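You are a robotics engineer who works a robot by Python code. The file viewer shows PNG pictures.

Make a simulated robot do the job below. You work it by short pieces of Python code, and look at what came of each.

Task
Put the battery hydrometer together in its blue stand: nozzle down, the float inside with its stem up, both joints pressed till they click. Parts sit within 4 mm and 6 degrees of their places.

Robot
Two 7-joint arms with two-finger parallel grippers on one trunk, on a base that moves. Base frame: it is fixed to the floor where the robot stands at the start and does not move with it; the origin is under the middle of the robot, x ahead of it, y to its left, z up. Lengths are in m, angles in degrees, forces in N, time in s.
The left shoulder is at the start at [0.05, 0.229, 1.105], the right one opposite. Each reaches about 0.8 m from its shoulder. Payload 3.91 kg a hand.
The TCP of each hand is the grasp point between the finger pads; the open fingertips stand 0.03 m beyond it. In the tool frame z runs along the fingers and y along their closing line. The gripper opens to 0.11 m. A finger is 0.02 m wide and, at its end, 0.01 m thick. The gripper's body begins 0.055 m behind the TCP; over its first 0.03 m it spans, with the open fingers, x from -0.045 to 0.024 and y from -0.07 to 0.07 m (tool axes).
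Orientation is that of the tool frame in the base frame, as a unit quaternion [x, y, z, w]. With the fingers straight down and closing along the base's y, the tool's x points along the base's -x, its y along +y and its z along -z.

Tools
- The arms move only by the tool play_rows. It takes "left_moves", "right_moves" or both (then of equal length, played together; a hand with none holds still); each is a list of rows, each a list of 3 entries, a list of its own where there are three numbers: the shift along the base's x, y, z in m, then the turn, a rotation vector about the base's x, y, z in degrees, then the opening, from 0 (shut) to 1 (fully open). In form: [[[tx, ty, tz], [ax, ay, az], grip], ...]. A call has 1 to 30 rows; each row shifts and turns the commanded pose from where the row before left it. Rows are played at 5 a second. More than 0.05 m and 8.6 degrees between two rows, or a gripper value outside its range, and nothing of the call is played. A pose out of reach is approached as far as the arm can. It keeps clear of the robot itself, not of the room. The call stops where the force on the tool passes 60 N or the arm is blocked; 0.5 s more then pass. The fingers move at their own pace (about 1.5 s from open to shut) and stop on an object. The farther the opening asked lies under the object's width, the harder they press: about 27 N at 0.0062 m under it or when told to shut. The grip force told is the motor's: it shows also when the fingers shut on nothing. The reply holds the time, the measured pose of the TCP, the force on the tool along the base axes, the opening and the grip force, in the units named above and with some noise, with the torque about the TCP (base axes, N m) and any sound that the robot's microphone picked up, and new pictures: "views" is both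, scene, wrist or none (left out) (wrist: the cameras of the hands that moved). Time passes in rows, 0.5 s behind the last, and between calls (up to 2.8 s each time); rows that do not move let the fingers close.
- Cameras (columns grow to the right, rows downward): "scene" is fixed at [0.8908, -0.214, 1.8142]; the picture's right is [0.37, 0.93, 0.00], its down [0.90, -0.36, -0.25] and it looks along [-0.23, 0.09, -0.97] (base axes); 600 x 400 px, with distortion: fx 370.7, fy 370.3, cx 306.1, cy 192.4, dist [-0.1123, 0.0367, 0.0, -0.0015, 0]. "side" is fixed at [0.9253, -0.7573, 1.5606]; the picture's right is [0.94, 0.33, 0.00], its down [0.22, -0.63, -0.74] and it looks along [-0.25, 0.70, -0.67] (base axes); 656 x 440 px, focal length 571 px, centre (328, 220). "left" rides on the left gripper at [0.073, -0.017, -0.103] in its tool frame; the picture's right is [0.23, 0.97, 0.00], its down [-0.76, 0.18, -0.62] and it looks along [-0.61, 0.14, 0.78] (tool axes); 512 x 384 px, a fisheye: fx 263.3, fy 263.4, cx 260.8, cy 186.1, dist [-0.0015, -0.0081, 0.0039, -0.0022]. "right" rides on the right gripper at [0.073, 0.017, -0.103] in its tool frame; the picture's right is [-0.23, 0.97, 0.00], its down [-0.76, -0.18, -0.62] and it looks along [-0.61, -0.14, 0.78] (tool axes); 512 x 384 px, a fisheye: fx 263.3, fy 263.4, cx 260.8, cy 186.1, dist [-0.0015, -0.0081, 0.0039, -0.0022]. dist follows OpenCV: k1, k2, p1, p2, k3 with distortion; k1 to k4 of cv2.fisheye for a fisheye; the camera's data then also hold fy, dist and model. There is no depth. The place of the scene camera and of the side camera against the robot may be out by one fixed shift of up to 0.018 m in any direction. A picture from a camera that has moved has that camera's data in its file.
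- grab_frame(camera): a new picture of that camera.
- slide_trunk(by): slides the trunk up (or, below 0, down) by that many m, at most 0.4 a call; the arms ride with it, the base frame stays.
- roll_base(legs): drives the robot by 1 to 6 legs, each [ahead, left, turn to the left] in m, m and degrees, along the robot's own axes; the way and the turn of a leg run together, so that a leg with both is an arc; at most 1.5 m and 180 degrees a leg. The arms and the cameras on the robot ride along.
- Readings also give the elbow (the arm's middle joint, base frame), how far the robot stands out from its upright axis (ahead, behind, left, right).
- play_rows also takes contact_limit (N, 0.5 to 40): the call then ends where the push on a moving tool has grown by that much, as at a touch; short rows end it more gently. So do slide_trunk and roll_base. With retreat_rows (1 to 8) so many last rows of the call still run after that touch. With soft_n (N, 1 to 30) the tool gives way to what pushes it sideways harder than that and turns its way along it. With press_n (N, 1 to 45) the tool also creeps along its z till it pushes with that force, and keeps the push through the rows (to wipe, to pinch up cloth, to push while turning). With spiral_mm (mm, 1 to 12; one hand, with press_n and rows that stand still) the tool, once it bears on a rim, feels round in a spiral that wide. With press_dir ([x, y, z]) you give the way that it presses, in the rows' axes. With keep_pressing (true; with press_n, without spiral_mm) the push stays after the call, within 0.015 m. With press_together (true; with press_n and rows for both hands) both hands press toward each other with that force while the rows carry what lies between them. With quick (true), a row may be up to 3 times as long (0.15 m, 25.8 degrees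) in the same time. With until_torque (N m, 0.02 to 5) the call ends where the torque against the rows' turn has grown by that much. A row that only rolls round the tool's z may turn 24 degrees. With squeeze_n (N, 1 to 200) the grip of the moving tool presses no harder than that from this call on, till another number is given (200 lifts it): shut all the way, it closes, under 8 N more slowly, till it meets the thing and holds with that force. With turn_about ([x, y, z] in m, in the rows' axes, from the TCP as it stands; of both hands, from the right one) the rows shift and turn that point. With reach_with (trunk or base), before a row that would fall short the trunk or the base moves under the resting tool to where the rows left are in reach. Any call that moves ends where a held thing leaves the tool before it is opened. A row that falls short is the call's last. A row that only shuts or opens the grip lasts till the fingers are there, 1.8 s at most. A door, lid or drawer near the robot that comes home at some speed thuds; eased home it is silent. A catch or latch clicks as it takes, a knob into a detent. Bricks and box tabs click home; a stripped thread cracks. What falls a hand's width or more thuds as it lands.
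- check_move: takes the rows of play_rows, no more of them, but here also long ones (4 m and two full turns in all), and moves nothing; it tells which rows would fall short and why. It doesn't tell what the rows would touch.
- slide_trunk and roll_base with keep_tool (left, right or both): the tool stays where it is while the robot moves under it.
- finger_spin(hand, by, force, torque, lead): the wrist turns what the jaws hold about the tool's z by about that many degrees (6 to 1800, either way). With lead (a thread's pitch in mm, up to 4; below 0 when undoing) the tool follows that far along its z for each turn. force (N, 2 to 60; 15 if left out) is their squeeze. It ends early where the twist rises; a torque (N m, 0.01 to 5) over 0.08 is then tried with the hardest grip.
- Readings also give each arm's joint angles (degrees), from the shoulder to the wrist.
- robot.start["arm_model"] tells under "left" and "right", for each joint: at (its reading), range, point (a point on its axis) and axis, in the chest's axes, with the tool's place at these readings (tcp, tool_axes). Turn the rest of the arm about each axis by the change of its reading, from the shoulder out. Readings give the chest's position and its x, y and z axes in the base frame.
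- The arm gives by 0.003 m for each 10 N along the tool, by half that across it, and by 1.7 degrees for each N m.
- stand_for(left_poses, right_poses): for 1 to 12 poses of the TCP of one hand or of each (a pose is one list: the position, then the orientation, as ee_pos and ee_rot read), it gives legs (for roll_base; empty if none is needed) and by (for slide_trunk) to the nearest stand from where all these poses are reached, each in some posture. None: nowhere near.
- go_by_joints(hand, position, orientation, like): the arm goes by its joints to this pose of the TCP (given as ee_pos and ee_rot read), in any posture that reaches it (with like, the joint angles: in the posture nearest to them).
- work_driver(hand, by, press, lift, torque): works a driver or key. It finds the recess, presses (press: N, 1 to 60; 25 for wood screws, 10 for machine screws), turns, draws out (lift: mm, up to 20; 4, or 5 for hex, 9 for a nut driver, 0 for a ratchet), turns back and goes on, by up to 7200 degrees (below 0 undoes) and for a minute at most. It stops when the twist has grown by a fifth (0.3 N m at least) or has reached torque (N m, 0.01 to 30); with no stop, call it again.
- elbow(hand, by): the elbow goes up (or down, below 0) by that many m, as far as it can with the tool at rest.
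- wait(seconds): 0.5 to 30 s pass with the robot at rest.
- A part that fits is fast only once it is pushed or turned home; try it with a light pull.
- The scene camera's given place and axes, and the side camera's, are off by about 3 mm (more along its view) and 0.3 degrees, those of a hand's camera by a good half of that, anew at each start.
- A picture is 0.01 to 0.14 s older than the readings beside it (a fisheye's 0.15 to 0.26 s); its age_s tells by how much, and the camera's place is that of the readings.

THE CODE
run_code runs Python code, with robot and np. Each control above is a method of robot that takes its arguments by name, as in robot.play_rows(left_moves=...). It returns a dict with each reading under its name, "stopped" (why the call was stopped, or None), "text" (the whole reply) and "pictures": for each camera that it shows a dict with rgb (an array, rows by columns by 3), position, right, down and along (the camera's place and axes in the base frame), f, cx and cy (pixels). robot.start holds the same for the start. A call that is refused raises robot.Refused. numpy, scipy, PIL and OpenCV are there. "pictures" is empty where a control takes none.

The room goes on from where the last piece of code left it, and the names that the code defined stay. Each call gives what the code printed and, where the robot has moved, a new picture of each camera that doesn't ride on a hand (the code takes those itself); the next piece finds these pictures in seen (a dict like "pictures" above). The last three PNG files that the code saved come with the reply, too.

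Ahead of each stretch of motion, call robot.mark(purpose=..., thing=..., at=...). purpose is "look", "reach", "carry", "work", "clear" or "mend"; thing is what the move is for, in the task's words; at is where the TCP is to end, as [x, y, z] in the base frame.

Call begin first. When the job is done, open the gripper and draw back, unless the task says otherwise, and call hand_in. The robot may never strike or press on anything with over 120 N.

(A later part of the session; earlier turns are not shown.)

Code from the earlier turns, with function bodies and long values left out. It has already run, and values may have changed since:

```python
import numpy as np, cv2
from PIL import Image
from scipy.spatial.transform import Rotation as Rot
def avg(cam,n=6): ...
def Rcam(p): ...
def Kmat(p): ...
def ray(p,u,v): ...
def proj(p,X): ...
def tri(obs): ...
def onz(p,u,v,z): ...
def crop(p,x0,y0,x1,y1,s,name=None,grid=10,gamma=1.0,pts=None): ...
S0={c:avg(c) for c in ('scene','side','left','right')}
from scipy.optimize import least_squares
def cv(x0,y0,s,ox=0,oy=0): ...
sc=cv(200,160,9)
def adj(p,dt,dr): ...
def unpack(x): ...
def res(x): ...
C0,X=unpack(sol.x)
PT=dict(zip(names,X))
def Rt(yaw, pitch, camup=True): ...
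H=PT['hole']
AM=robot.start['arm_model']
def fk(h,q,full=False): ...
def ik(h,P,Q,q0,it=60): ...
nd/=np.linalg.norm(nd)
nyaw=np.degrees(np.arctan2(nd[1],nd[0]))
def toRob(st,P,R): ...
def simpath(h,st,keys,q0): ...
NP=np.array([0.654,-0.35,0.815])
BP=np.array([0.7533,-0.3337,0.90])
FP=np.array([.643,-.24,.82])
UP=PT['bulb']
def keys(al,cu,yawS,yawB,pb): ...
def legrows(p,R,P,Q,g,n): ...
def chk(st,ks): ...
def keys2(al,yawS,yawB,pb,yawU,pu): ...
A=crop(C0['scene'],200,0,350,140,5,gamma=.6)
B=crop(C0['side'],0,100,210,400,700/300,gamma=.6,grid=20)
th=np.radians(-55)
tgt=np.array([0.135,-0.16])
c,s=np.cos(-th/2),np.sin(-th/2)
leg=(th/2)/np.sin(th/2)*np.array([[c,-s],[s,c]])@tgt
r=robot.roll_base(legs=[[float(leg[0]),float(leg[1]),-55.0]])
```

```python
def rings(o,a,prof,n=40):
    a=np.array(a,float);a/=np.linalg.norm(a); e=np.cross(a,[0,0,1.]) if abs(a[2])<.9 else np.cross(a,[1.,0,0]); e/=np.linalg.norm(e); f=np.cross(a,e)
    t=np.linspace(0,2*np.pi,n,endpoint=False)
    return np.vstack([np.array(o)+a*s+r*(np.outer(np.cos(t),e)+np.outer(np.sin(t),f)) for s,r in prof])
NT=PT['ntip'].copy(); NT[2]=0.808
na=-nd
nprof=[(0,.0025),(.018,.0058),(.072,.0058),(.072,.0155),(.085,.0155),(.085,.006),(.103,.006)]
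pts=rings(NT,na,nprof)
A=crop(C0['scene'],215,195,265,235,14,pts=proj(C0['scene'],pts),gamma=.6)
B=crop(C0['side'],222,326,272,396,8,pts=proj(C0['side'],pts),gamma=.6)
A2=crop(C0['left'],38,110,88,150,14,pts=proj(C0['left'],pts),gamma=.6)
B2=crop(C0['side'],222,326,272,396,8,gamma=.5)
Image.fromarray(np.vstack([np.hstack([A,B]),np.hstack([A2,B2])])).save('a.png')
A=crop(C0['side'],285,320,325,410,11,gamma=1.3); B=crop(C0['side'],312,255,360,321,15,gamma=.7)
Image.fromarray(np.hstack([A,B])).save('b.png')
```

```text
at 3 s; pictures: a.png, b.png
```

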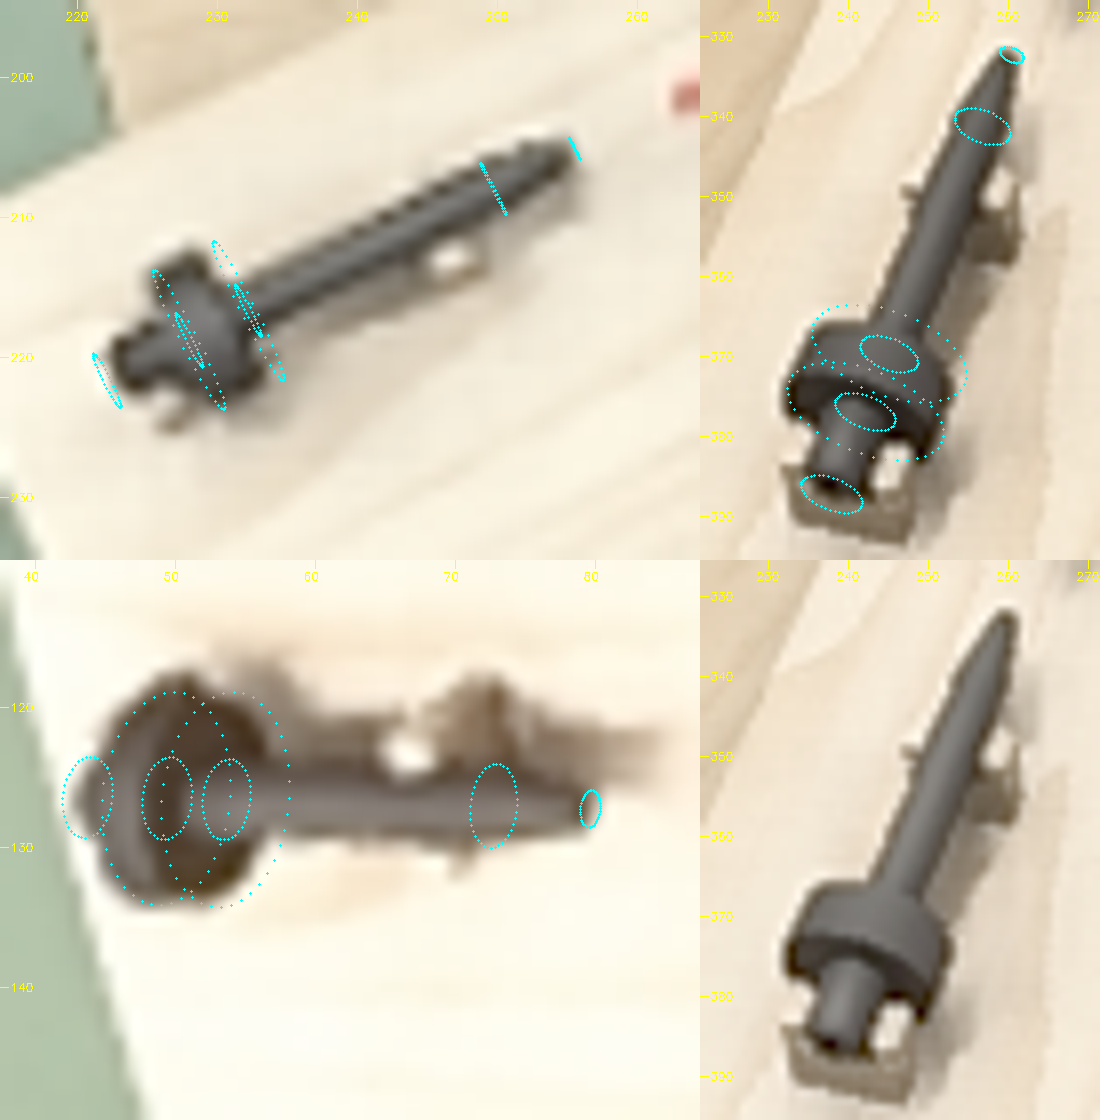

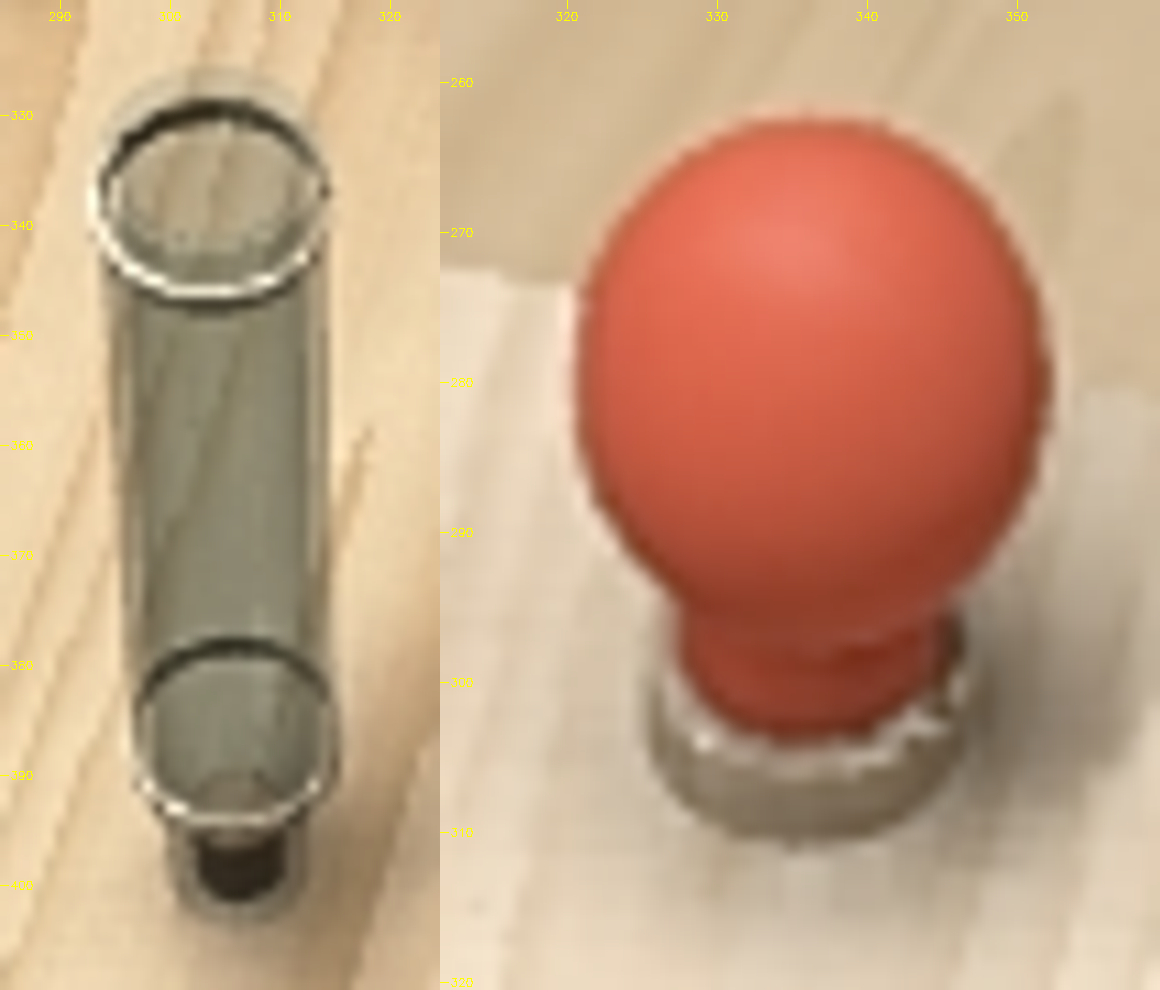

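```python
from scipy.spatial.transform import Slerp
from scipy.ndimage import gaussian_filter1d
ST={'r':r,'g':1.0}
def pose():
    r=ST['r']; return np.array(r['left_ee_pos']),Rot.from_quat(r['left_ee_rot'])
def plan(wps,g=None,v=0.04,w=7.8,smooth=0.6,start=None,ease=True):
    # wps: list of (P,R); returns list of absolute poses, corners rounded, eased at both ends
    p,R=start or pose(); Ps=[p]+[np.array(a,float) for a,b in wps]; Rs=[R]+[b for a,b in wps]
    L=[0]
    for i in range(1,len(Ps)):
        L.append(L[-1]+max(np.linalg.norm(Ps[i]-Ps[i-1])/v,np.degrees((Rs[i]*Rs[i-1].inv()).magnitude())/w,1e-3))
    T=L[-1]; dt=0.02; pad=3*smooth if ease else 0
    t=np.arange(-pad-3,T+pad+3,dt); tc=np.clip(t,0,T)
    PP=np.c_[[np.interp(tc,L,np.array(Ps)[:,k]) for k in range(3)]].T
    QQ=Slerp(L,Rot.concatenate(Rs))(tc).as_quat()
    for i in range(1,len(QQ)):
        if QQ[i]@QQ[i-1]<0: QQ[i]*=-1
    if smooth>0:
        PP=gaussian_filter1d(PP,smooth/dt,axis=0,mode='nearest'); QQ=gaussian_filter1d(QQ,smooth/dt,axis=0,mode='nearest')
    a,b=-1.2*smooth,T+1.2*smooth; n=max(1,int(np.ceil(b-a))); ts=np.linspace(a,b,n+1)[1:]
    idx=np.clip(np.round((ts-t[0])/dt).astype(int),0,len(t)-1)
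    out=[(PP[i],Rot.from_quat(QQ[i])) for i in idx]; out[-1]=(Ps[-1],Rs[-1])
    return out
def torows(ps,g,start=None):
    p,R=start or pose(); rows=[]; gs=np.broadcast_to(g,(len(ps),))
    for (P,Q),gi in zip(ps,gs):
        rows.append([[float(x) for x in P-p],[float(x) for x in np.degrees((Q*R.inv()).as_rotvec())],float(gi)]); p,R=P,Q
    return rows
def play(rows,**kw):
    r=robot.play_rows(left_moves=rows,**kw); ST['r']=r; ST['g']=rows[-1][2]
    print('\n'.join(l for l in r['text'].split('\n') if not l.startswith(('right_','chest axes','stands','robot x','trunk'))))
    if r['stopped']: print('STOPPED',r['stopped'])
    return r
def tool(p):  # nominal camera corrected for the mount error found so far (tool frame)
    return p
AL=30
Rpick=Rt(nyaw,90-AL,False); zt=Rpick.as_matrix()[:,2]
NG=NT+na*0.088-0.017*zt; print(NG)
robot.mark(purpose='reach',thing='nozzle',at=[float(x) for x in NG])
ps=plan([(NG-0.10*zt+[0,0,.02],Rot.from_rotvec((Rpick*pose()[1].inv()).as_rotvec()*0.93)*pose()[1]),(NG-0.05*zt,Rpick)])
rows=torows(ps,0.5); print(len(rows),robot.check_move(left_moves=rows)['text'])
r=play(rows)
N1=avg('left',4); N1s=avg('side',4); N1c=avg('scene',4)
nprof=[(0,.002),(.018,.0055),(.0745,.0055),(.0745,.0155),(.086,.0155),(.086,.005),(.100,.005)]
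crop(N1,130,0,400,240,4.5,'a.png',pts=proj(N1,rings(NT,na,nprof)),grid=20)
```

```text
[ 0.6545 -0.3558  0.8227]
22 every row is in reach
clock: 7.7
left_ee_pos: [0.6547, -0.3831, 0.8644]
left_ee_rot: [0.714, -0.65, -0.193, -0.174]
left_ft_force: [-0.3, 0.1, 0.4]
left_ft_torque: [0.0, 0.0, 0.0]
left_gripper_width: 0.0546
left_gripper_force: 0.0
left_joint angles: [98.1, 32.9, -120.0, 70.4, -72.6, 98.8, 2.4]
left_elbow: [0.6349, -0.1986, 1.1356]
left joints allow a turn about the tool's z of: [170.0, -170.0]
chest position: [0.134, -0.1609, 1.1057]
at 8 s; pictures: scene, side, a.png
```

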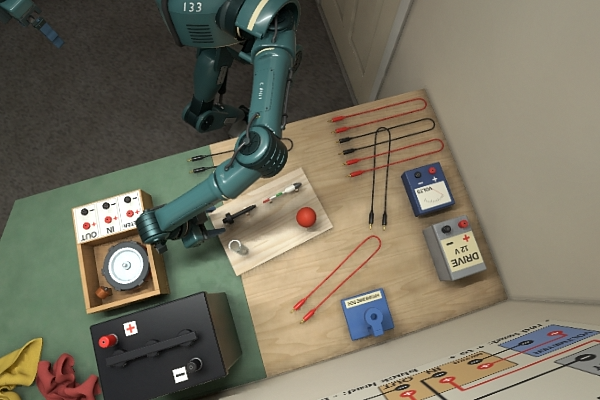

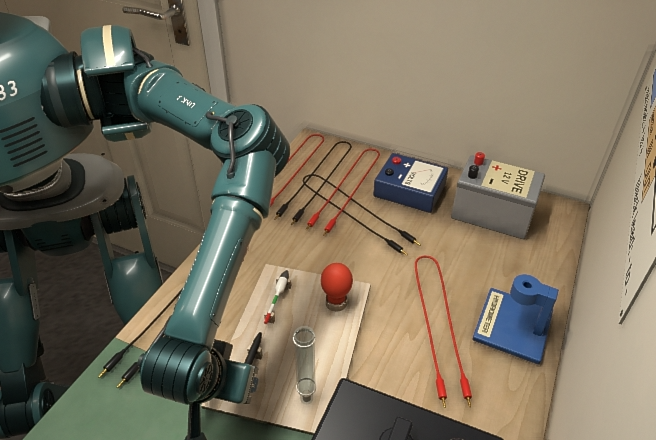

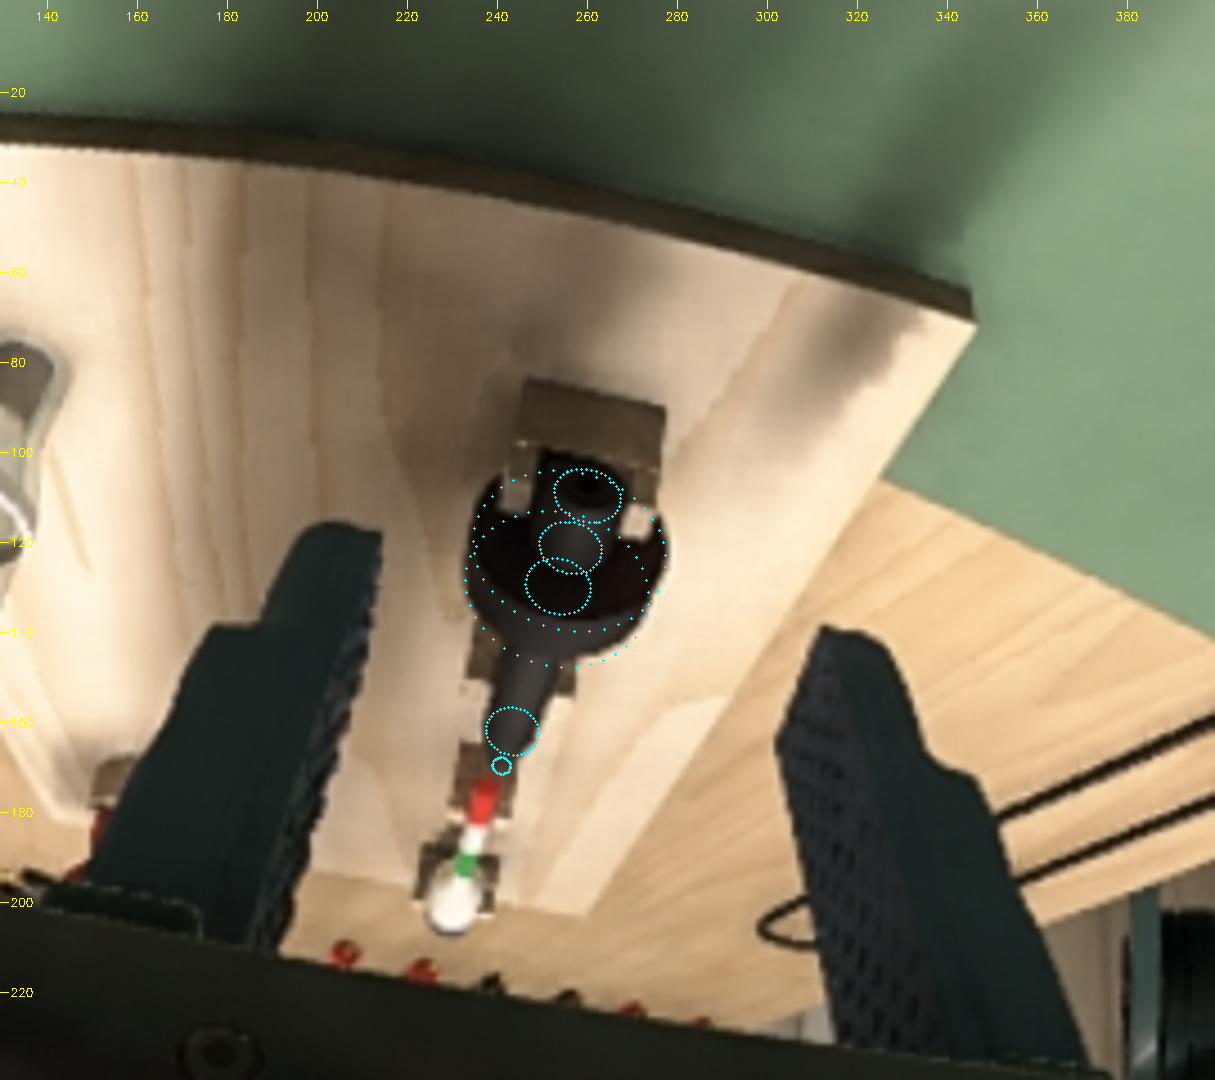

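```python
print(ps[-1][0],ps[-1][1].as_quat())
for i in range(4):
    f=robot.grab_frame(camera='left')['pictures']['left']; print(f['position'],f['along'],f['age_s'])
R0=Rot.from_quat(robot.start['left_ee_rot']); 
CM_t=R0.inv().apply(S0['left']['position']-np.array(robot.start['left_ee_pos'])); CM_R=R0.inv()*Rot.from_matrix(Rcam(S0['left']).T); print(CM_t)
def tcp_of(p):
    R=Rot.from_matrix(Rcam(p).T)*CM_R.inv(); return p['position']-R.apply(CM_t),R
P,R=tcp_of(N1); print(P,R.as_quat(),np.degrees((R*Rpick.inv()).as_rotvec()))
def fingerpts(P,R,wd):
    return np.array([P+R.apply([dx,sy*wd/2,z]) for sy in(-1,1) for dx in(-.01,.01) for z in(.03,.02,.01,0)])
A=crop(N1,170,95,340,200,7,pts=proj(N1,fingerpts(P,R,.0546)),gamma=.6)
P0,R0=tcp_of(S0['left'])
B=crop(S0['left'],130,95,215,165,7,pts=proj(S0['left'],fingerpts(P0,R0,.11)),gamma=.6);C=crop(S0['left'],320,135,405,205,7,pts=proj(S0['left'],fingerpts(P0,R0,.11)),gamma=.6)
Image.fromarray(np.vstack([A,np.hstack([B,C])])).save('a.png')
crop(N1,0,0,512,384,2.4,'b.png',grid=50)
```

```text
[ 0.6569 -0.3807  0.866 ] [ 0.715  -0.6494 -0.1916 -0.174 ]
[ 0.6825 -0.4963  0.9182] [-0.2273  0.9006 -0.3707] 0.25
[ 0.6825 -0.4963  0.9182] [-0.2273  0.9006 -0.3707] 0.25
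[ 0.6825 -0.4963  0.9182] [-0.2273  0.9006 -0.3707] 0.25
[ 0.6825 -0.4963  0.9182] [-0.2273  0.9006 -0.3707] 0.25
[ 0.0739 -0.0149 -0.1035]
[ 0.6566 -0.3823  0.866 ] [-0.7138  0.65    0.1938  0.1745] [ 0.2182  0.1839 -0.1084]
at 8 s; pictures: a.png, b.png
```

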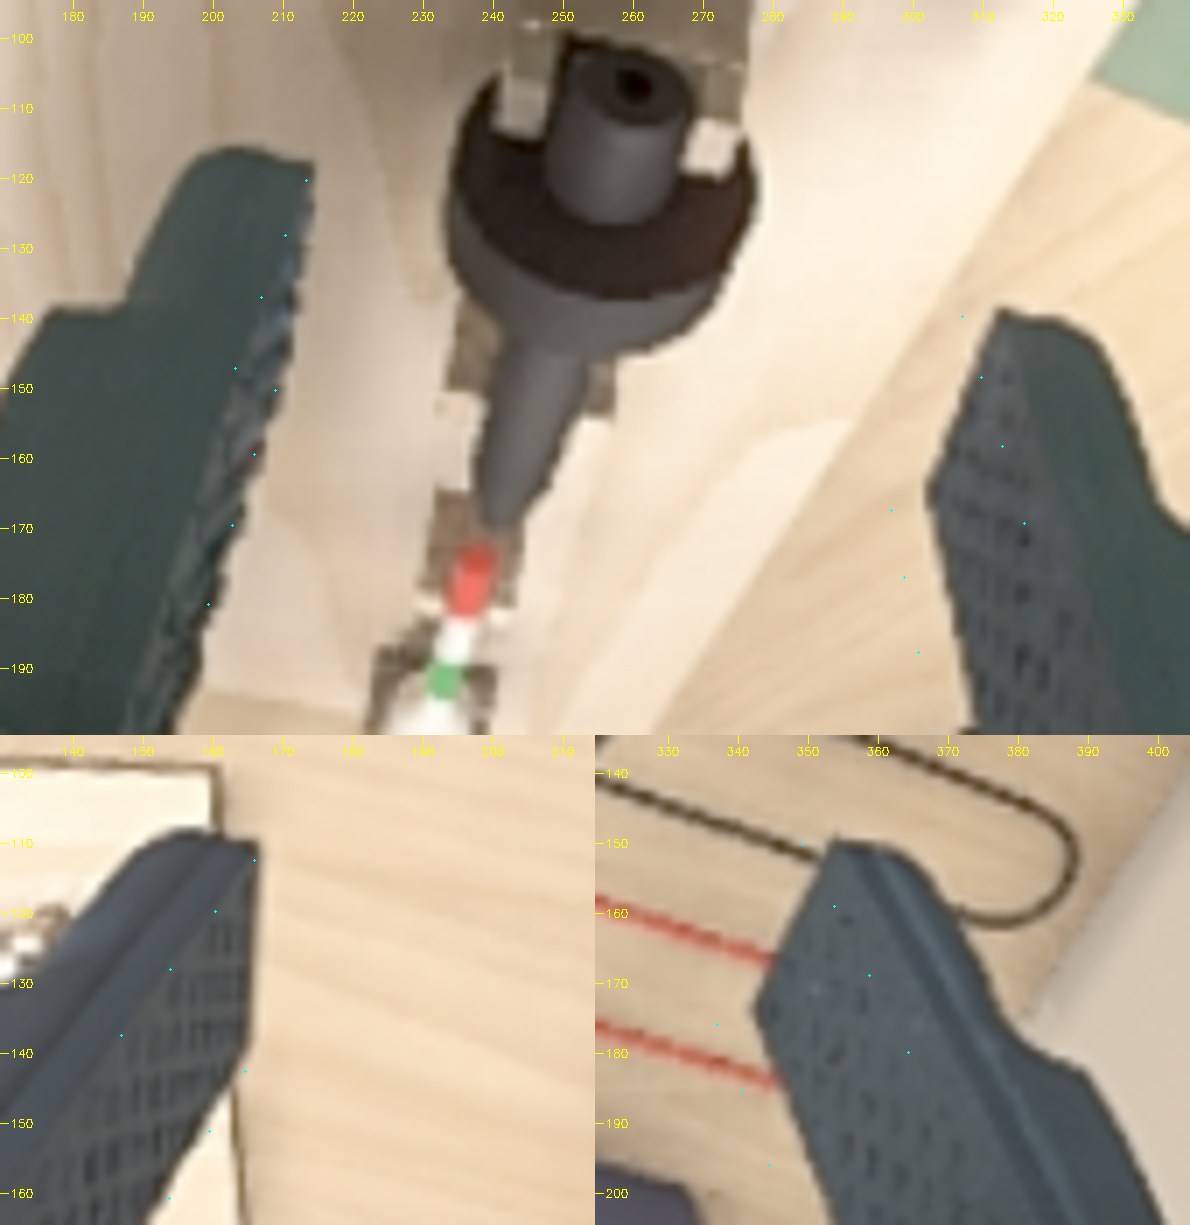

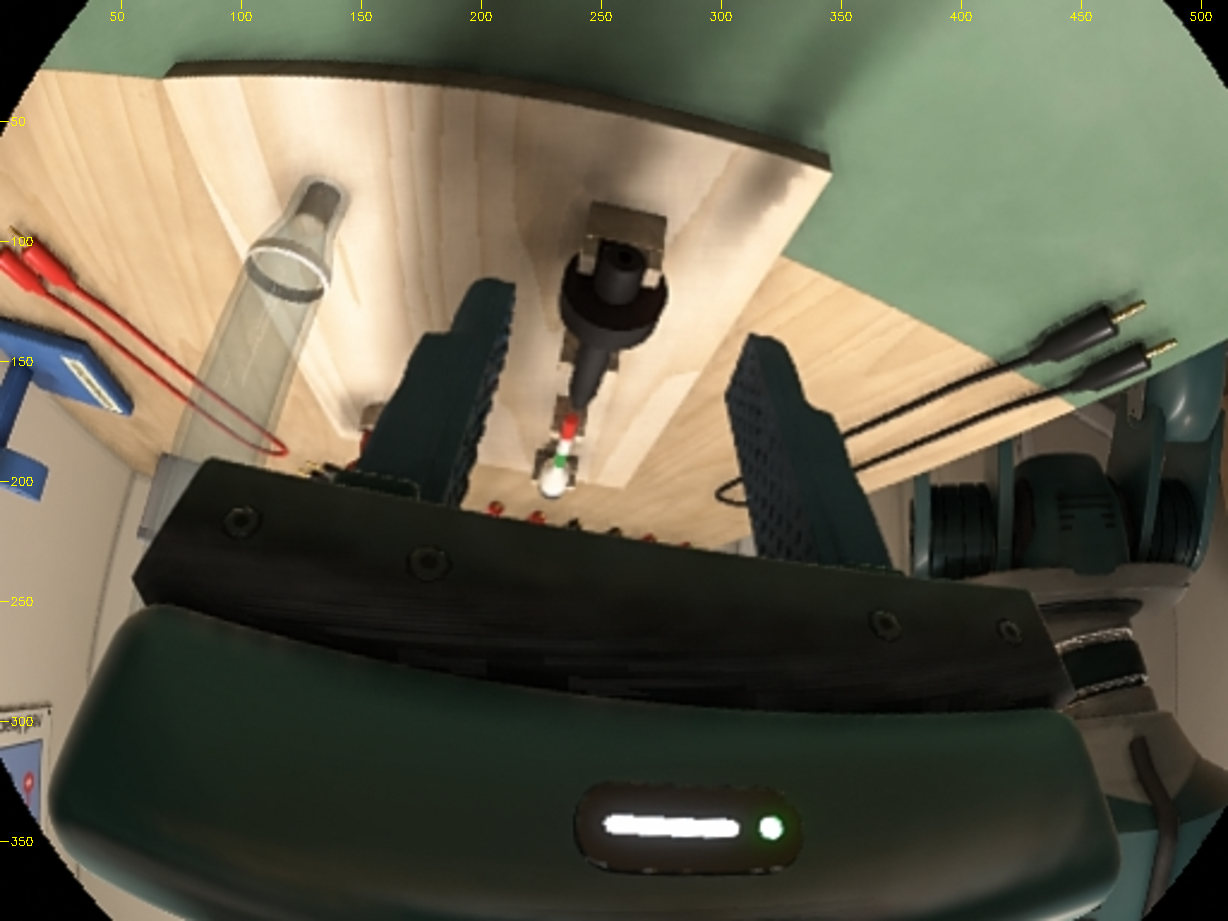

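```python
MT0=np.array([0.073,-0.017,-0.103]); 
CM_R=Rot.from_quat([0,1,0,0]).inv()*Rot.from_matrix(Rcam(S0['left']).T); print(CM_R.as_matrix().T)
def camT(t,R,base=S0['left']):
    q=dict(base); q['position']=np.array(t); M=R.as_matrix(); q['right'],q['down'],q['along']=M.T; return q
fobs=[(.0546,-1,1,214.3,117.5),(.0546,1,1,312.7,138.7),(.0546,1,-1,301.6,165.3),(.11,-1,1,166.2,109.8),(.11,-1,-1,164.8,138.5),(.11,1,1,353.8,148.8),(.11,1,-1,342.2,173.0)]
def rs(x):
    c=camT(MT0+x[:3],Rot.from_rotvec(x[3:6])*CM_R); r=list(x[:3]/.001)+list(x[3:6]/np.radians(.15))+[x[7]/.001,x[8]/.0005]
    for w,sy,sx,u,v in fobs: r+=list((proj(c,[sx*(.01+x[7]),sy*(w/2+x[6]),.03+x[8]])-[u,v])/.4)
    return r
so=least_squares(rs,np.zeros(9),x_scale=.001); print(so.x*1000,np.round(so.fun[8:]*.4,1))
MT=MT0+so.x[:3]; MR=Rot.from_rotvec(so.x[3:6])*CM_R
def tcp_of(p):
    R=Rot.from_matrix(Rcam(p).T)*CM_R.inv(); return p['position']-R.apply(MT0),R
def hcam(p,P=None,R=None):
    if P is None: P,R=tcp_of(p)
    return camT(P+R.apply(MT),R*MR,p)
P,R=tcp_of(N1); print(P, ST['r']['left_ee_pos'])
c=hcam(N1)
F2=cv(0,0,2.4)
for n,uv in dict(A=F2(831,171),D=F2(162,80)).items(): print(n,onz(c,*uv,0.786))
print(PT['A'],onz(C0['scene'],*sc(331,1046),.786))
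print(tri([(c,260.0,106.7),(C0['scene'],*sc(208,553))]),NT+na*.1)
crop(N1,215,85,295,215,8,'a.png',pts=proj(c,rings(NT,na,nprof)),gamma=.6)
```

```text
[[ 0.2268  0.9739  0.0009]
 [-0.7623  0.1781 -0.6223]
 [-0.6062  0.1405  0.7828]]
[-1.0667  0.4433 -0.2841 -0.7281 -1.2812 -1.1542  1.2364 -0.4753  0.071 ] [-0.3  0.2 -0.4 -0.3  0.5 -0.5  0.2 -0.1  0.1  0.3  0.1  0.1 -0.1  0.5]
[ 0.6546 -0.3835  0.866 ] [0.6547, -0.3831, 0.8644]
A [ 0.6094 -0.3968  0.786 ]
D [ 0.8076 -0.376   0.786 ]
[ 0.6085 -0.3977  0.7866] [ 0.8066 -0.3782  0.786 ]
(array([ 0.6543, -0.3603,  0.8082]), [np.float64(0.5), np.float64(0.5)]) [ 0.6548 -0.3593  0.808 ]
at 8 s; pictures: a.png
```

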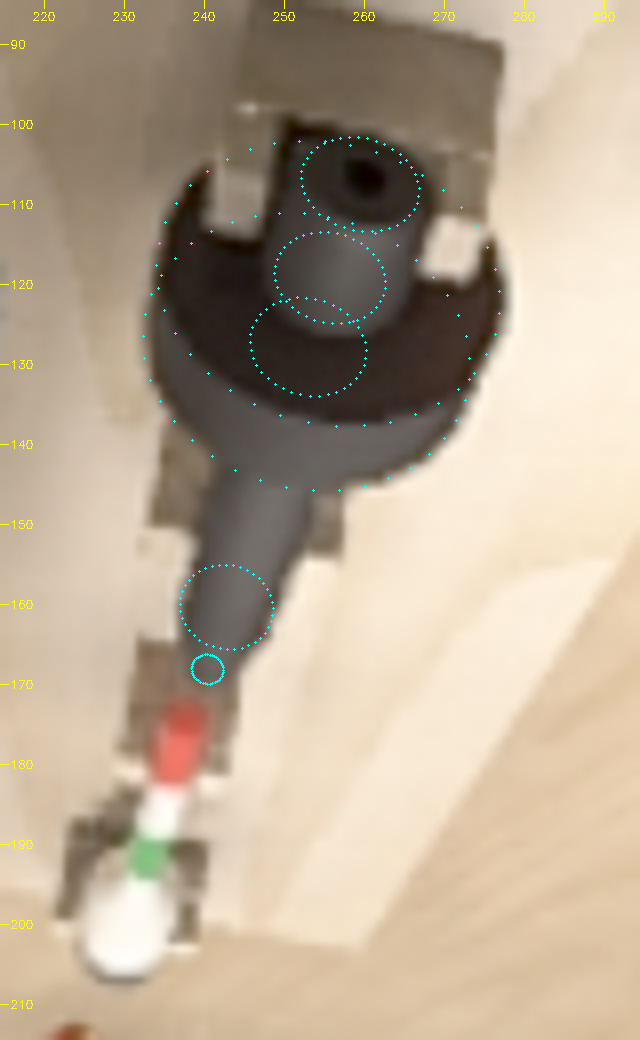

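```python
def sense(n=3):
    p=avg('left',n); P,R=tcp_of(p); P2,R2=pose(); ST['P']=(P+P2)/2; ST['R']=R; return p
P,R=tcp_of(N1)
st=(P,Rpick)
ps=plan([(NG+[-.0004,0,0],Rpick)],v=0.015,start=st)
rows=torows(ps,0.4,st)+[[[0,0,0],[0,0,0],0.0]]
r=play(rows)
N2=sense(); print(tcp_of(N2)[0],NG)
crop(N2,170,60,350,230,6,'a.png',pts=proj(hcam(N2),rings(NT,na,nprof)),gamma=.6)
```

```text
clock: 9.5
left_ee_pos: [0.6557, -0.357, 0.8236]
left_ee_rot: [0.713, -0.651, -0.191, -0.177]
left_ft_force: [0.0, -0.6, 1.2]
left_ft_torque: [0.0, 0.0, 0.01]
left_gripper_width: 0.0304
left_gripper_force: 26.9
left_joint angles: [94.9, 36.7, -121.6, 75.2, -75.7, 93.7, 4.1]
left_elbow: [0.6398, -0.18, 1.1177]
left joints allow a turn about the tool's z of: [170.0, -170.0]
chest position: [0.134, -0.1609, 1.1057]
[ 0.6533 -0.3559  0.8241] [ 0.6545 -0.3558  0.8227]
at 10 s; pictures: scene, side, a.png
```

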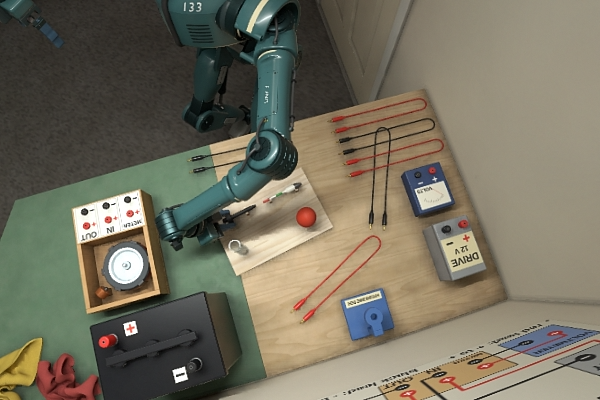

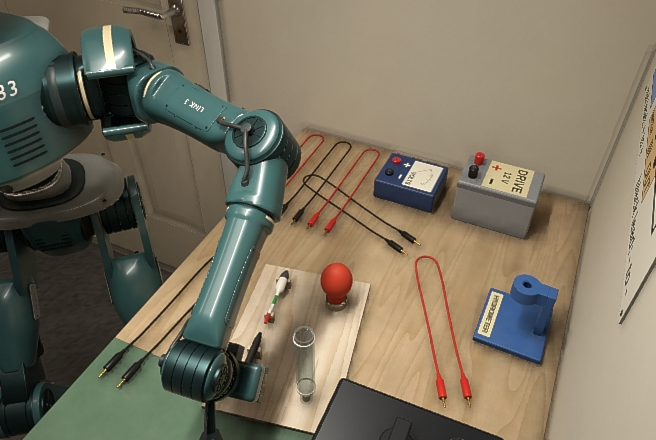

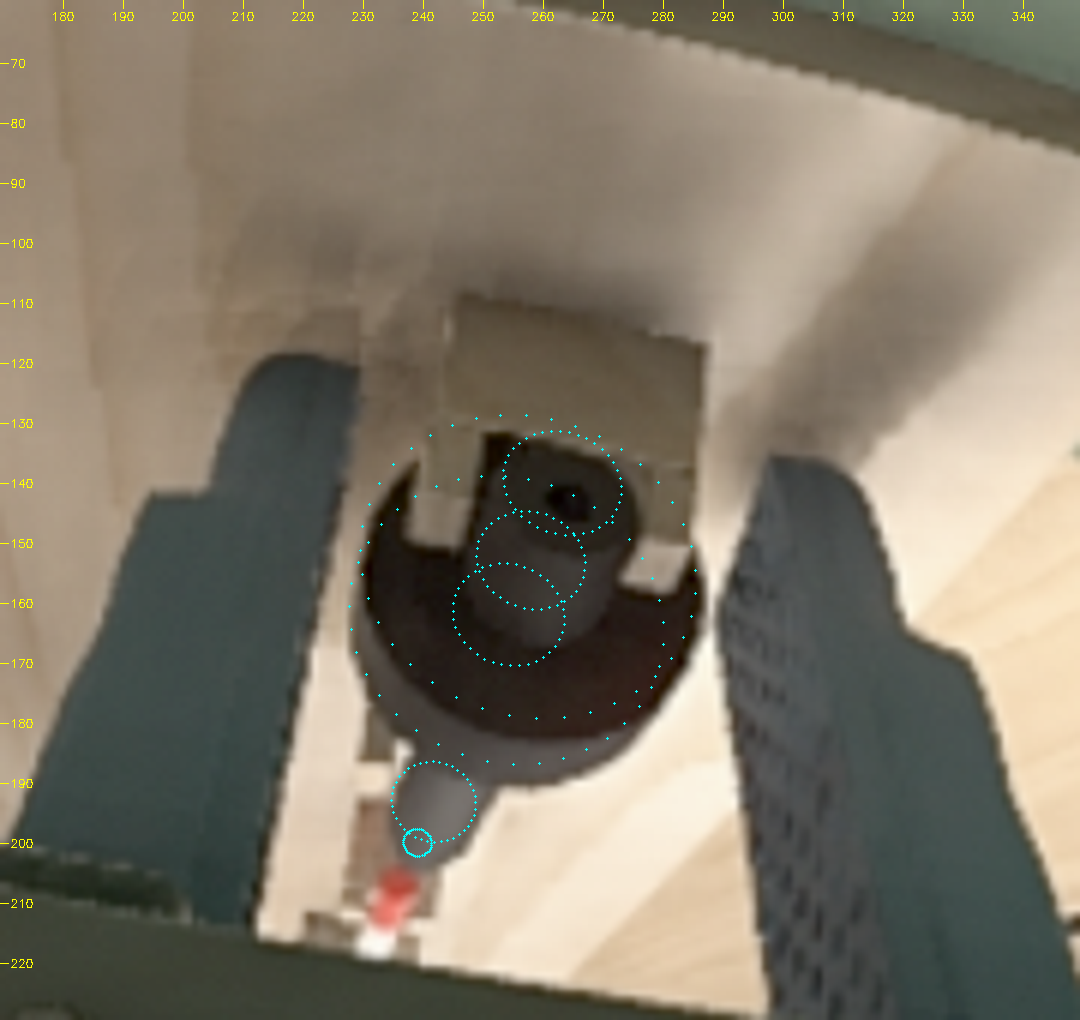

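```python
def handpts(wd):
    pts=[]
    for sy in(-1,1):
        for x in(-.01,.01):
            for z in np.linspace(-.055,.03,6):
                for y in(wd/2,wd/2+(.011 if z>.01 else .02)): pts.append([x,sy*y,z])
    for x in np.linspace(-.045,.024,4):
        for y in np.linspace(-.07,.07,7):
            for z in(-.055,-.085,-.12): pts.append([x if z>-.1 else x*1.15,y,z])
    for x in(.05,.1):
        for y in(-.042,.008):
            for z in(-.08,-.135): pts.append([x,y,z])
    for t in np.linspace(0,6.28,12):
        for z in(-.14,-.19,-.24): pts.append([.062*np.cos(t),.062*np.sin(t),z])
    return np.array(pts)
def dcyl(X,c,r,z1): 
    dr=np.hypot(X[:,0]-c[0],X[:,1]-c[1])-r; dz=X[:,2]-z1; return np.where((dr<0)&(dz<0),np.maximum(dr,dz),np.hypot(np.maximum(dr,0),np.maximum(dz,0)))
def dbox(X,c,hx,hy,z1):
    d=X[:,:2]-c; a=np.abs(d@[.995,-.1])-hx; b=np.abs(d@[.1,.995])-hy; dz=X[:,2]-z1; q=np.c_[a,b,dz]
    return np.linalg.norm(np.maximum(q,0),axis=1)+np.minimum(q.max(1),0)
OBS={'barrel':lambda X:dcyl(X,(.7533,-.3337),.016,.945),'bulb':lambda X:dcyl(X,(.735,-.1442),.028,.882),'board':lambda X:X[:,2]-.786,
'batt':lambda X:dbox(X,(.905,-.57),.085,.145,1.05),'box':lambda X:dbox(X,(.635,-.65),.145,.1,.87),'wall':lambda X:1.1214+.095*(X[:,1]+.026)-X[:,0],
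'drive':lambda X:dbox(X,(.96,.18),.08,.05,.915),'stand':lambda X:np.minimum(dcyl(X,H,.025,.885),dbox(X,(1.06,-.089),.02,.012,.885))}
def clear(ps,wd,held=None,start=None):
    hp=handpts(wd); 
    if held is not None: hp=np.vstack([hp,held])
    out={}
    ps=[start or pose()]+list(ps)
    for i in range(1,len(ps)):
        for f in(.5,1):
            P=ps[i-1][0]*(1-f)+ps[i][0]*f; R=Rot.from_rotvec((ps[i][1]*ps[i-1][1].inv()).as_rotvec()*f)*ps[i-1][1]
            X=P+R.apply(hp)
            for k,fn in OBS.items():
                d=fn(X).min()
                if k not in out or d<out[k][0]: out[k]=(round(float(d),3),i)
    return out
def mix(A,B,f): return Rot.from_rotvec((B*A.inv()).as_rotvec()*f)*A
Pn=np.array([0.6543,-0.356,0.8229])
tipT=Rpick.inv().apply(NT-Pn); tipT[1]=0; axT=Rpick.inv().apply(na); print(tipT,axT)
Rpl=Rt(-15,AL); print(Rpl.apply(axT))
Pov=H+[0,0,.015]-Rpl.apply(tipT)
st=(Pn,Rpick)
ps=plan([(Pn+[0,0,.02],Rpick),(Pn+[0,0.003,.05],Rpick),(np.array([.675,-.29,.97]),mix(Rpick,Rpl,.2)),(np.array([.86,-.14,1.04]),mix(Rpick,Rpl,.75)),(Pov+[-.01,0,.03],Rpl),(Pov,Rpl)],start=st,v=.035)
held=rings(tipT,axT,nprof,8)
rows=torows(ps,0.0,st); print(len(rows),clear(ps,.03,held,st),robot.check_move(left_moves=rows)['text'],Pov)
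```

```text
[-0.0763  0.      0.0612] [ 0.866  0.    -0.5  ]
[-0. -0.  1.]
20 {'barrel': (0.013, 3), 'bulb': (0.046, 9), 'board': (0.013, 1), 'batt': (0.088, 7), 'box': (0.05, 1), 'wall': (0.064, 20), 'drive': (0.143, 20), 'stand': (0.015, 20)} every row is in reach [ 1.017  -0.0819  0.9964]
at 10 s; pictures: scene, side
```

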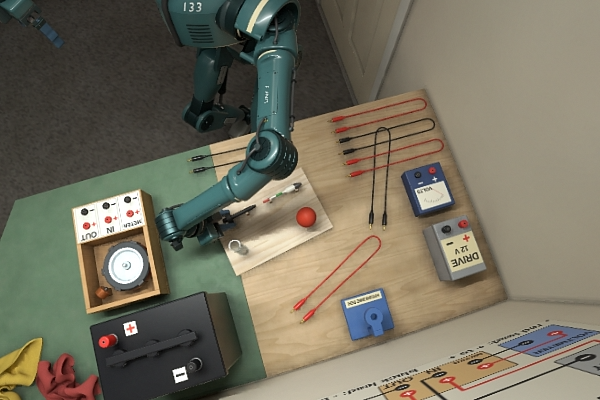

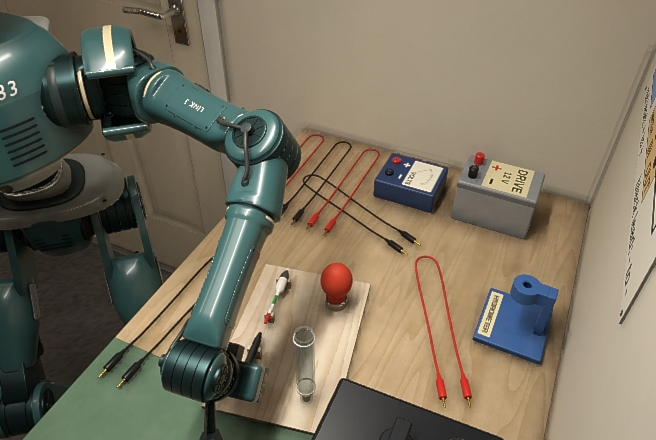

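```python
ps=plan([(Pn+[0,0,.02],Rpick),(Pn+[-.005,0.003,.06],Rpick),(np.array([.645,-.31,.97]),mix(Rpick,Rpl,.12)),(np.array([.85,-.14,1.04]),mix(Rpick,Rpl,.72)),(Pov+[-.01,0,.03],Rpl),(Pov,Rpl)],start=st,v=.035)
rows=torows(ps,0.0,st); cl=clear(ps,.03,held,st); print(len(rows),cl)
assert cl['barrel'][0]>.014
robot.mark(purpose='carry',thing='nozzle',at=[float(x) for x in Pov+[0,0,-.087]])
r=play(rows)
def fixc(c,n=5):
    q=dict(C0[c]); q['rgb']=avg(c,n)['rgb']; return q
N3=sense(); N3s=fixc('side'); N3c=fixc('scene'); print(tcp_of(N3)[0],Pov, np.degrees((ST['R']*Rpl.inv()).as_rotvec()))
P,R=ST['P'],ST['R']
pts=np.vstack([P+R.apply(rings(tipT,axT,nprof,24)),rings(H,[0,0,1],[(0,.007),(0,.024)])])
A=crop(N3s,495,205,575,310,8,pts=proj(N3s,pts),gamma=.7); B=crop(N3c,350,295,410,355,9,pts=proj(N3c,pts),gamma=.7)
B=np.vstack([B,np.zeros((A.shape[0]-B.shape[0],B.shape[1],3),np.uint8)])
Image.fromarray(np.hstack([A,B])).save('a.png')
crop(N3,170,80,350,240,6,'b.png',pts=proj(hcam(N3,P,R),pts),gamma=.6)
```

```text
21 {'barrel': (0.015, 1), 'bulb': (0.053, 10), 'board': (0.013, 1), 'batt': (0.093, 8), 'box': (0.05, 1), 'wall': (0.064, 21), 'drive': (0.143, 21), 'stand': (0.015, 21)}
clock: 14.2
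left_ee_pos: [1.0196, -0.0783, 0.9948]
left_ee_rot: [0.86, -0.111, 0.495, 0.061]
left_ft_force: [0.5, 0.7, 0.8]
left_ft_torque: [-0.01, 0.0, 0.0]
left_gripper_width: 0.0303
left_gripper_force: 27.1
left_joint angles: [127.7, 95.4, -126.1, 73.8, -123.1, 35.9, 34.4]
left_elbow: [0.5991, 0.1127, 1.0866]
left joints allow a turn about the tool's z of: [200.0, -140.0]
chest position: [0.1351, -0.1613, 1.106]
[ 1.0198 -0.0789  0.9953] [ 1.017  -0.0819  0.9964] [0.2193 0.1285 0.2943]
at 14 s; pictures: scene, side, a.png, b.png
```

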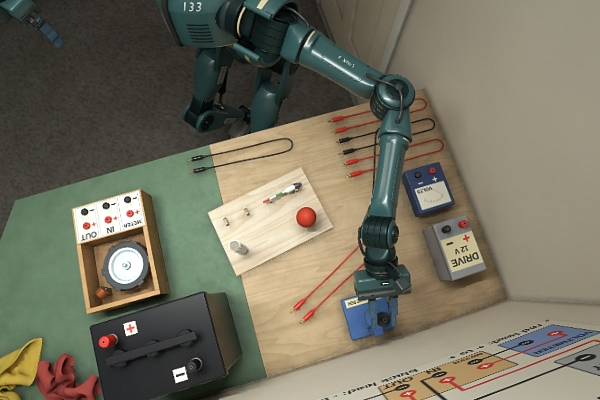

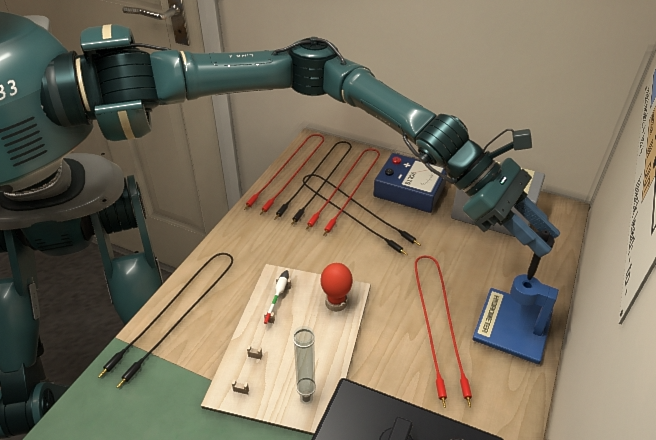

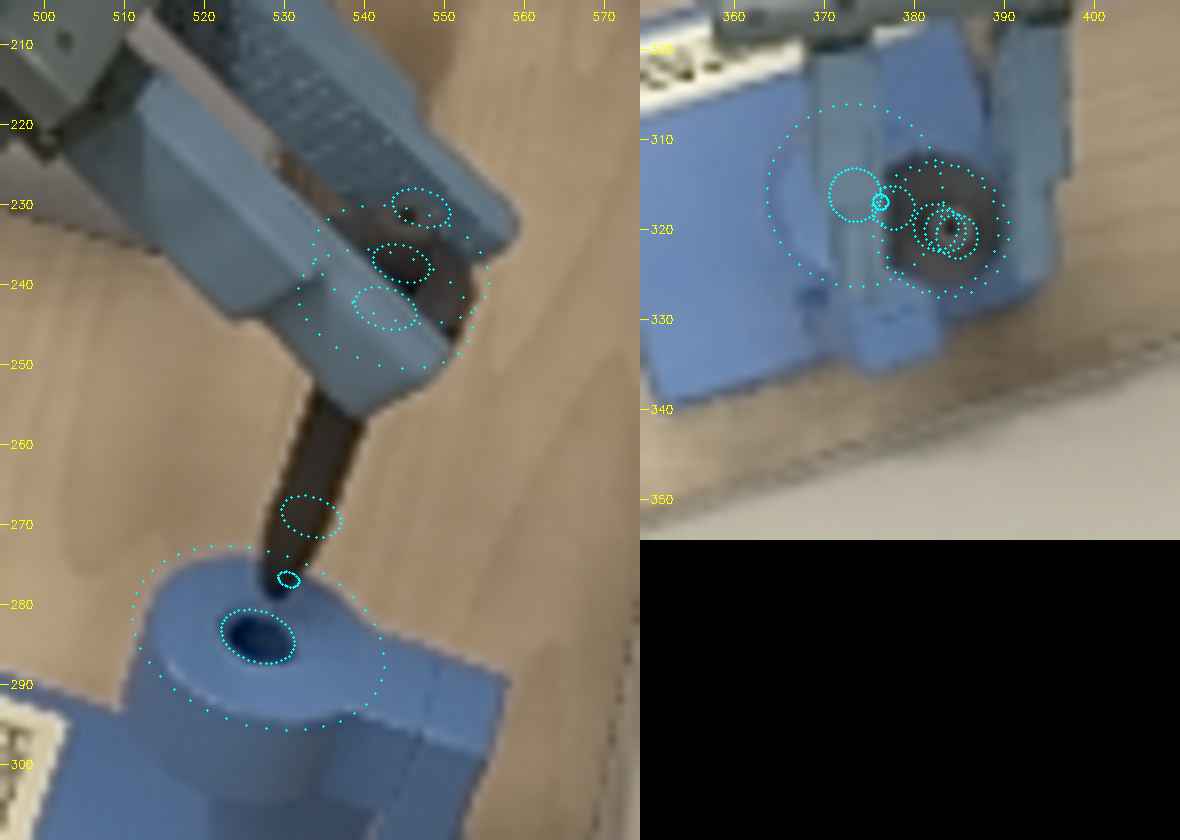

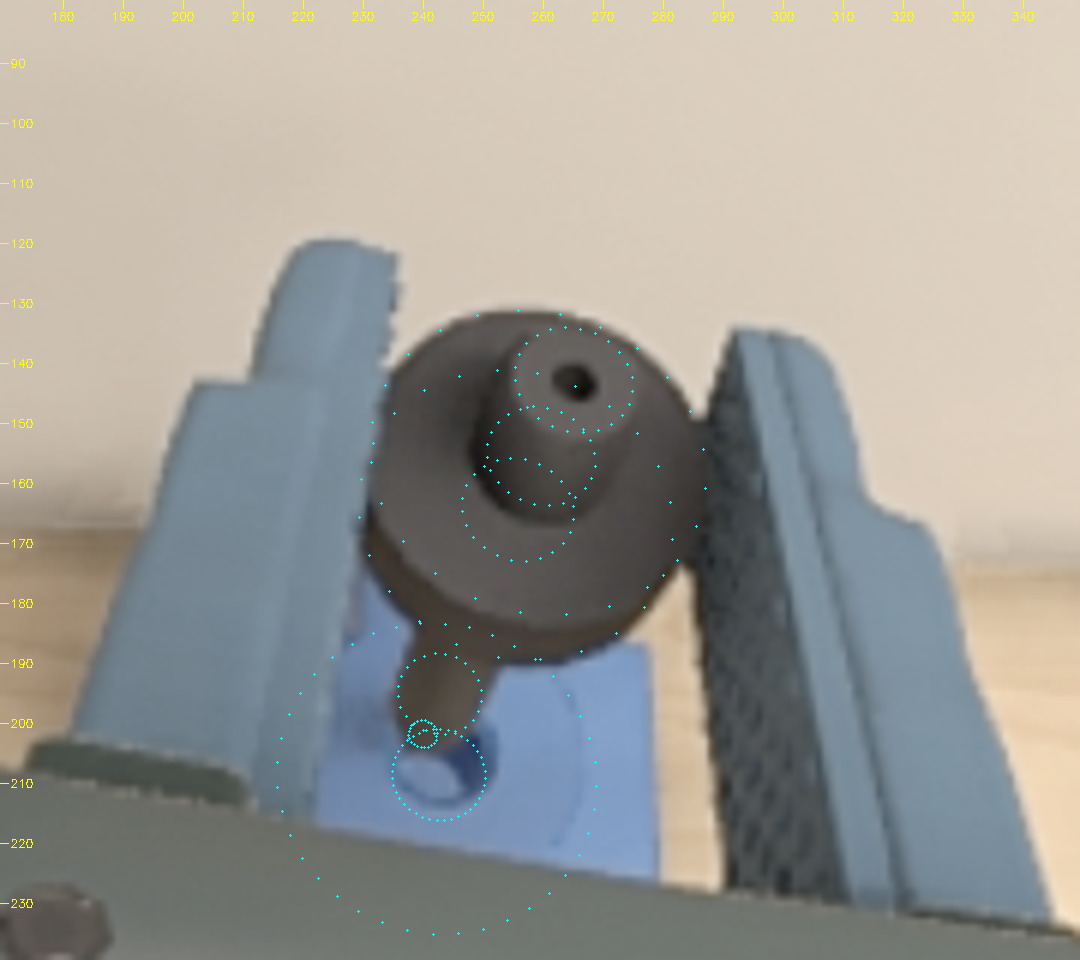

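```python
A=crop(N3s,515,220,560,295,13,gamma=.6); B=crop(N3c,372,308,397,333,20,gamma=.6,grid=5); C=crop(N3,225,185,275,222,10,gamma=1.2,grid=5)
B=np.vstack([B,C,np.zeros((A.shape[0]-B.shape[0]-C.shape[0],500,3),np.uint8)])
Image.fromarray(np.hstack([A,B])).save('a.png')
Sp,e=tri([(N3s,545.6,231.4),(N3c,384.1,319.8)]); print('spigot top (fixed cams)',Sp,e,'by readings',P+R.apply(tipT+axT*.1))
print('tip at that height',onz(N3s,528.6,278.5,Sp[2]-.1))
c=hcam(N3,P,R); 
print('hole in hand cam',onz(c,244.3,206.0,H[2]+ (P+R.apply(tipT+axT*.1))[2]-Sp[2]),'tip by readings',P+R.apply(tipT), 'H',H)
```

```text
spigot top (fixed cams) [ 1.0324 -0.0824  0.9959] [np.float64(0.2), np.float64(0.2)] by readings [ 1.0341 -0.0824  0.9983]
tip at that height [ 1.0317 -0.084   0.8959]
hole in hand cam [ 1.033  -0.0872  0.8872] tip by readings [ 1.0339 -0.082   0.8983] H [ 1.0314 -0.0858  0.8847]
at 14 s; pictures: a.png
```

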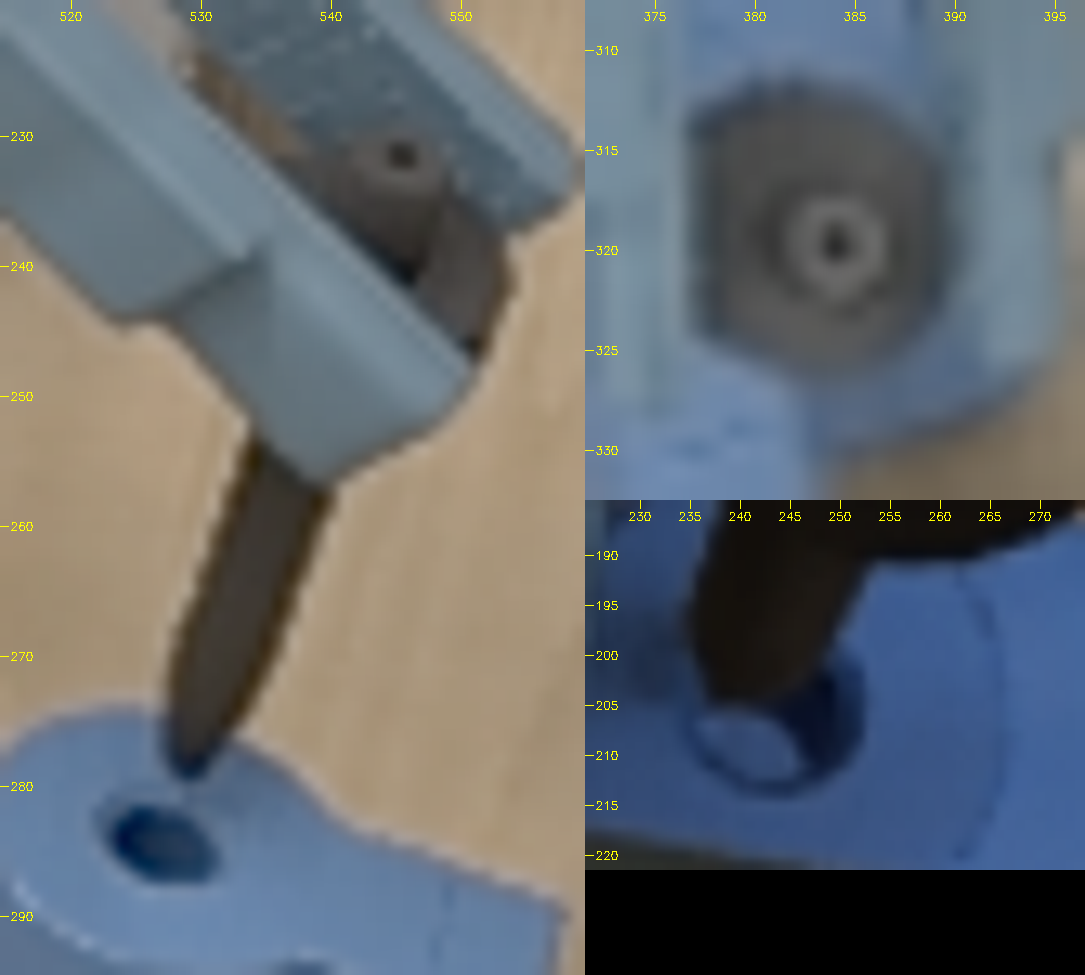

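```python
Z=[0,0,0]
rows=[[[-.0005,-.0035,-.003],Z,0.0]]+[[[0,0,-.005],Z,0.0]]*16+[[[0,0,-.002],Z,0.0]]*3
r=play(rows,contact_limit=5)
N4=sense(); N4s=fixc('side'); N4c=fixc('scene'); print(tcp_of(N4)[0])
A=crop(N4s,495,245,575,335,8,gamma=.7); B=crop(N4,190,100,330,240,720/140,gamma=.7)
Image.fromarray(np.hstack([A,B])).save('a.png')
```

```text
clock: 17.7
left_ee_pos: [1.0188, -0.0828, 0.933]
left_ee_rot: [0.859, -0.114, 0.496, 0.064]
left_ft_force: [2.3, 1.1, -0.7]
left_ft_torque: [0.09, -0.1, 0.05]
left_gripper_width: 0.0303
left_gripper_force: 27.6
left_joint angles: [120.1, 93.3, -132.8, 72.5, -130.5, 24.9, 49.7]
left_elbow: [0.6064, 0.106, 1.0929]
left joints allow a turn about the tool's z of: [220.0, -120.0]
chest position: [0.1354, -0.1612, 1.1059]
stopped in row 15 (left hand): the force on the tool changed by as much as was asked; the commanded pose now lies on the row's line, as far along as the tool got
STOPPED stopped in row 15 (left hand): the force on the tool changed by as much as was asked; the commanded pose now lies on the row's line, as far along as the tool got
[ 1.0174 -0.0829  0.933 ]
at 18 s; pictures: scene, side, a.png
```

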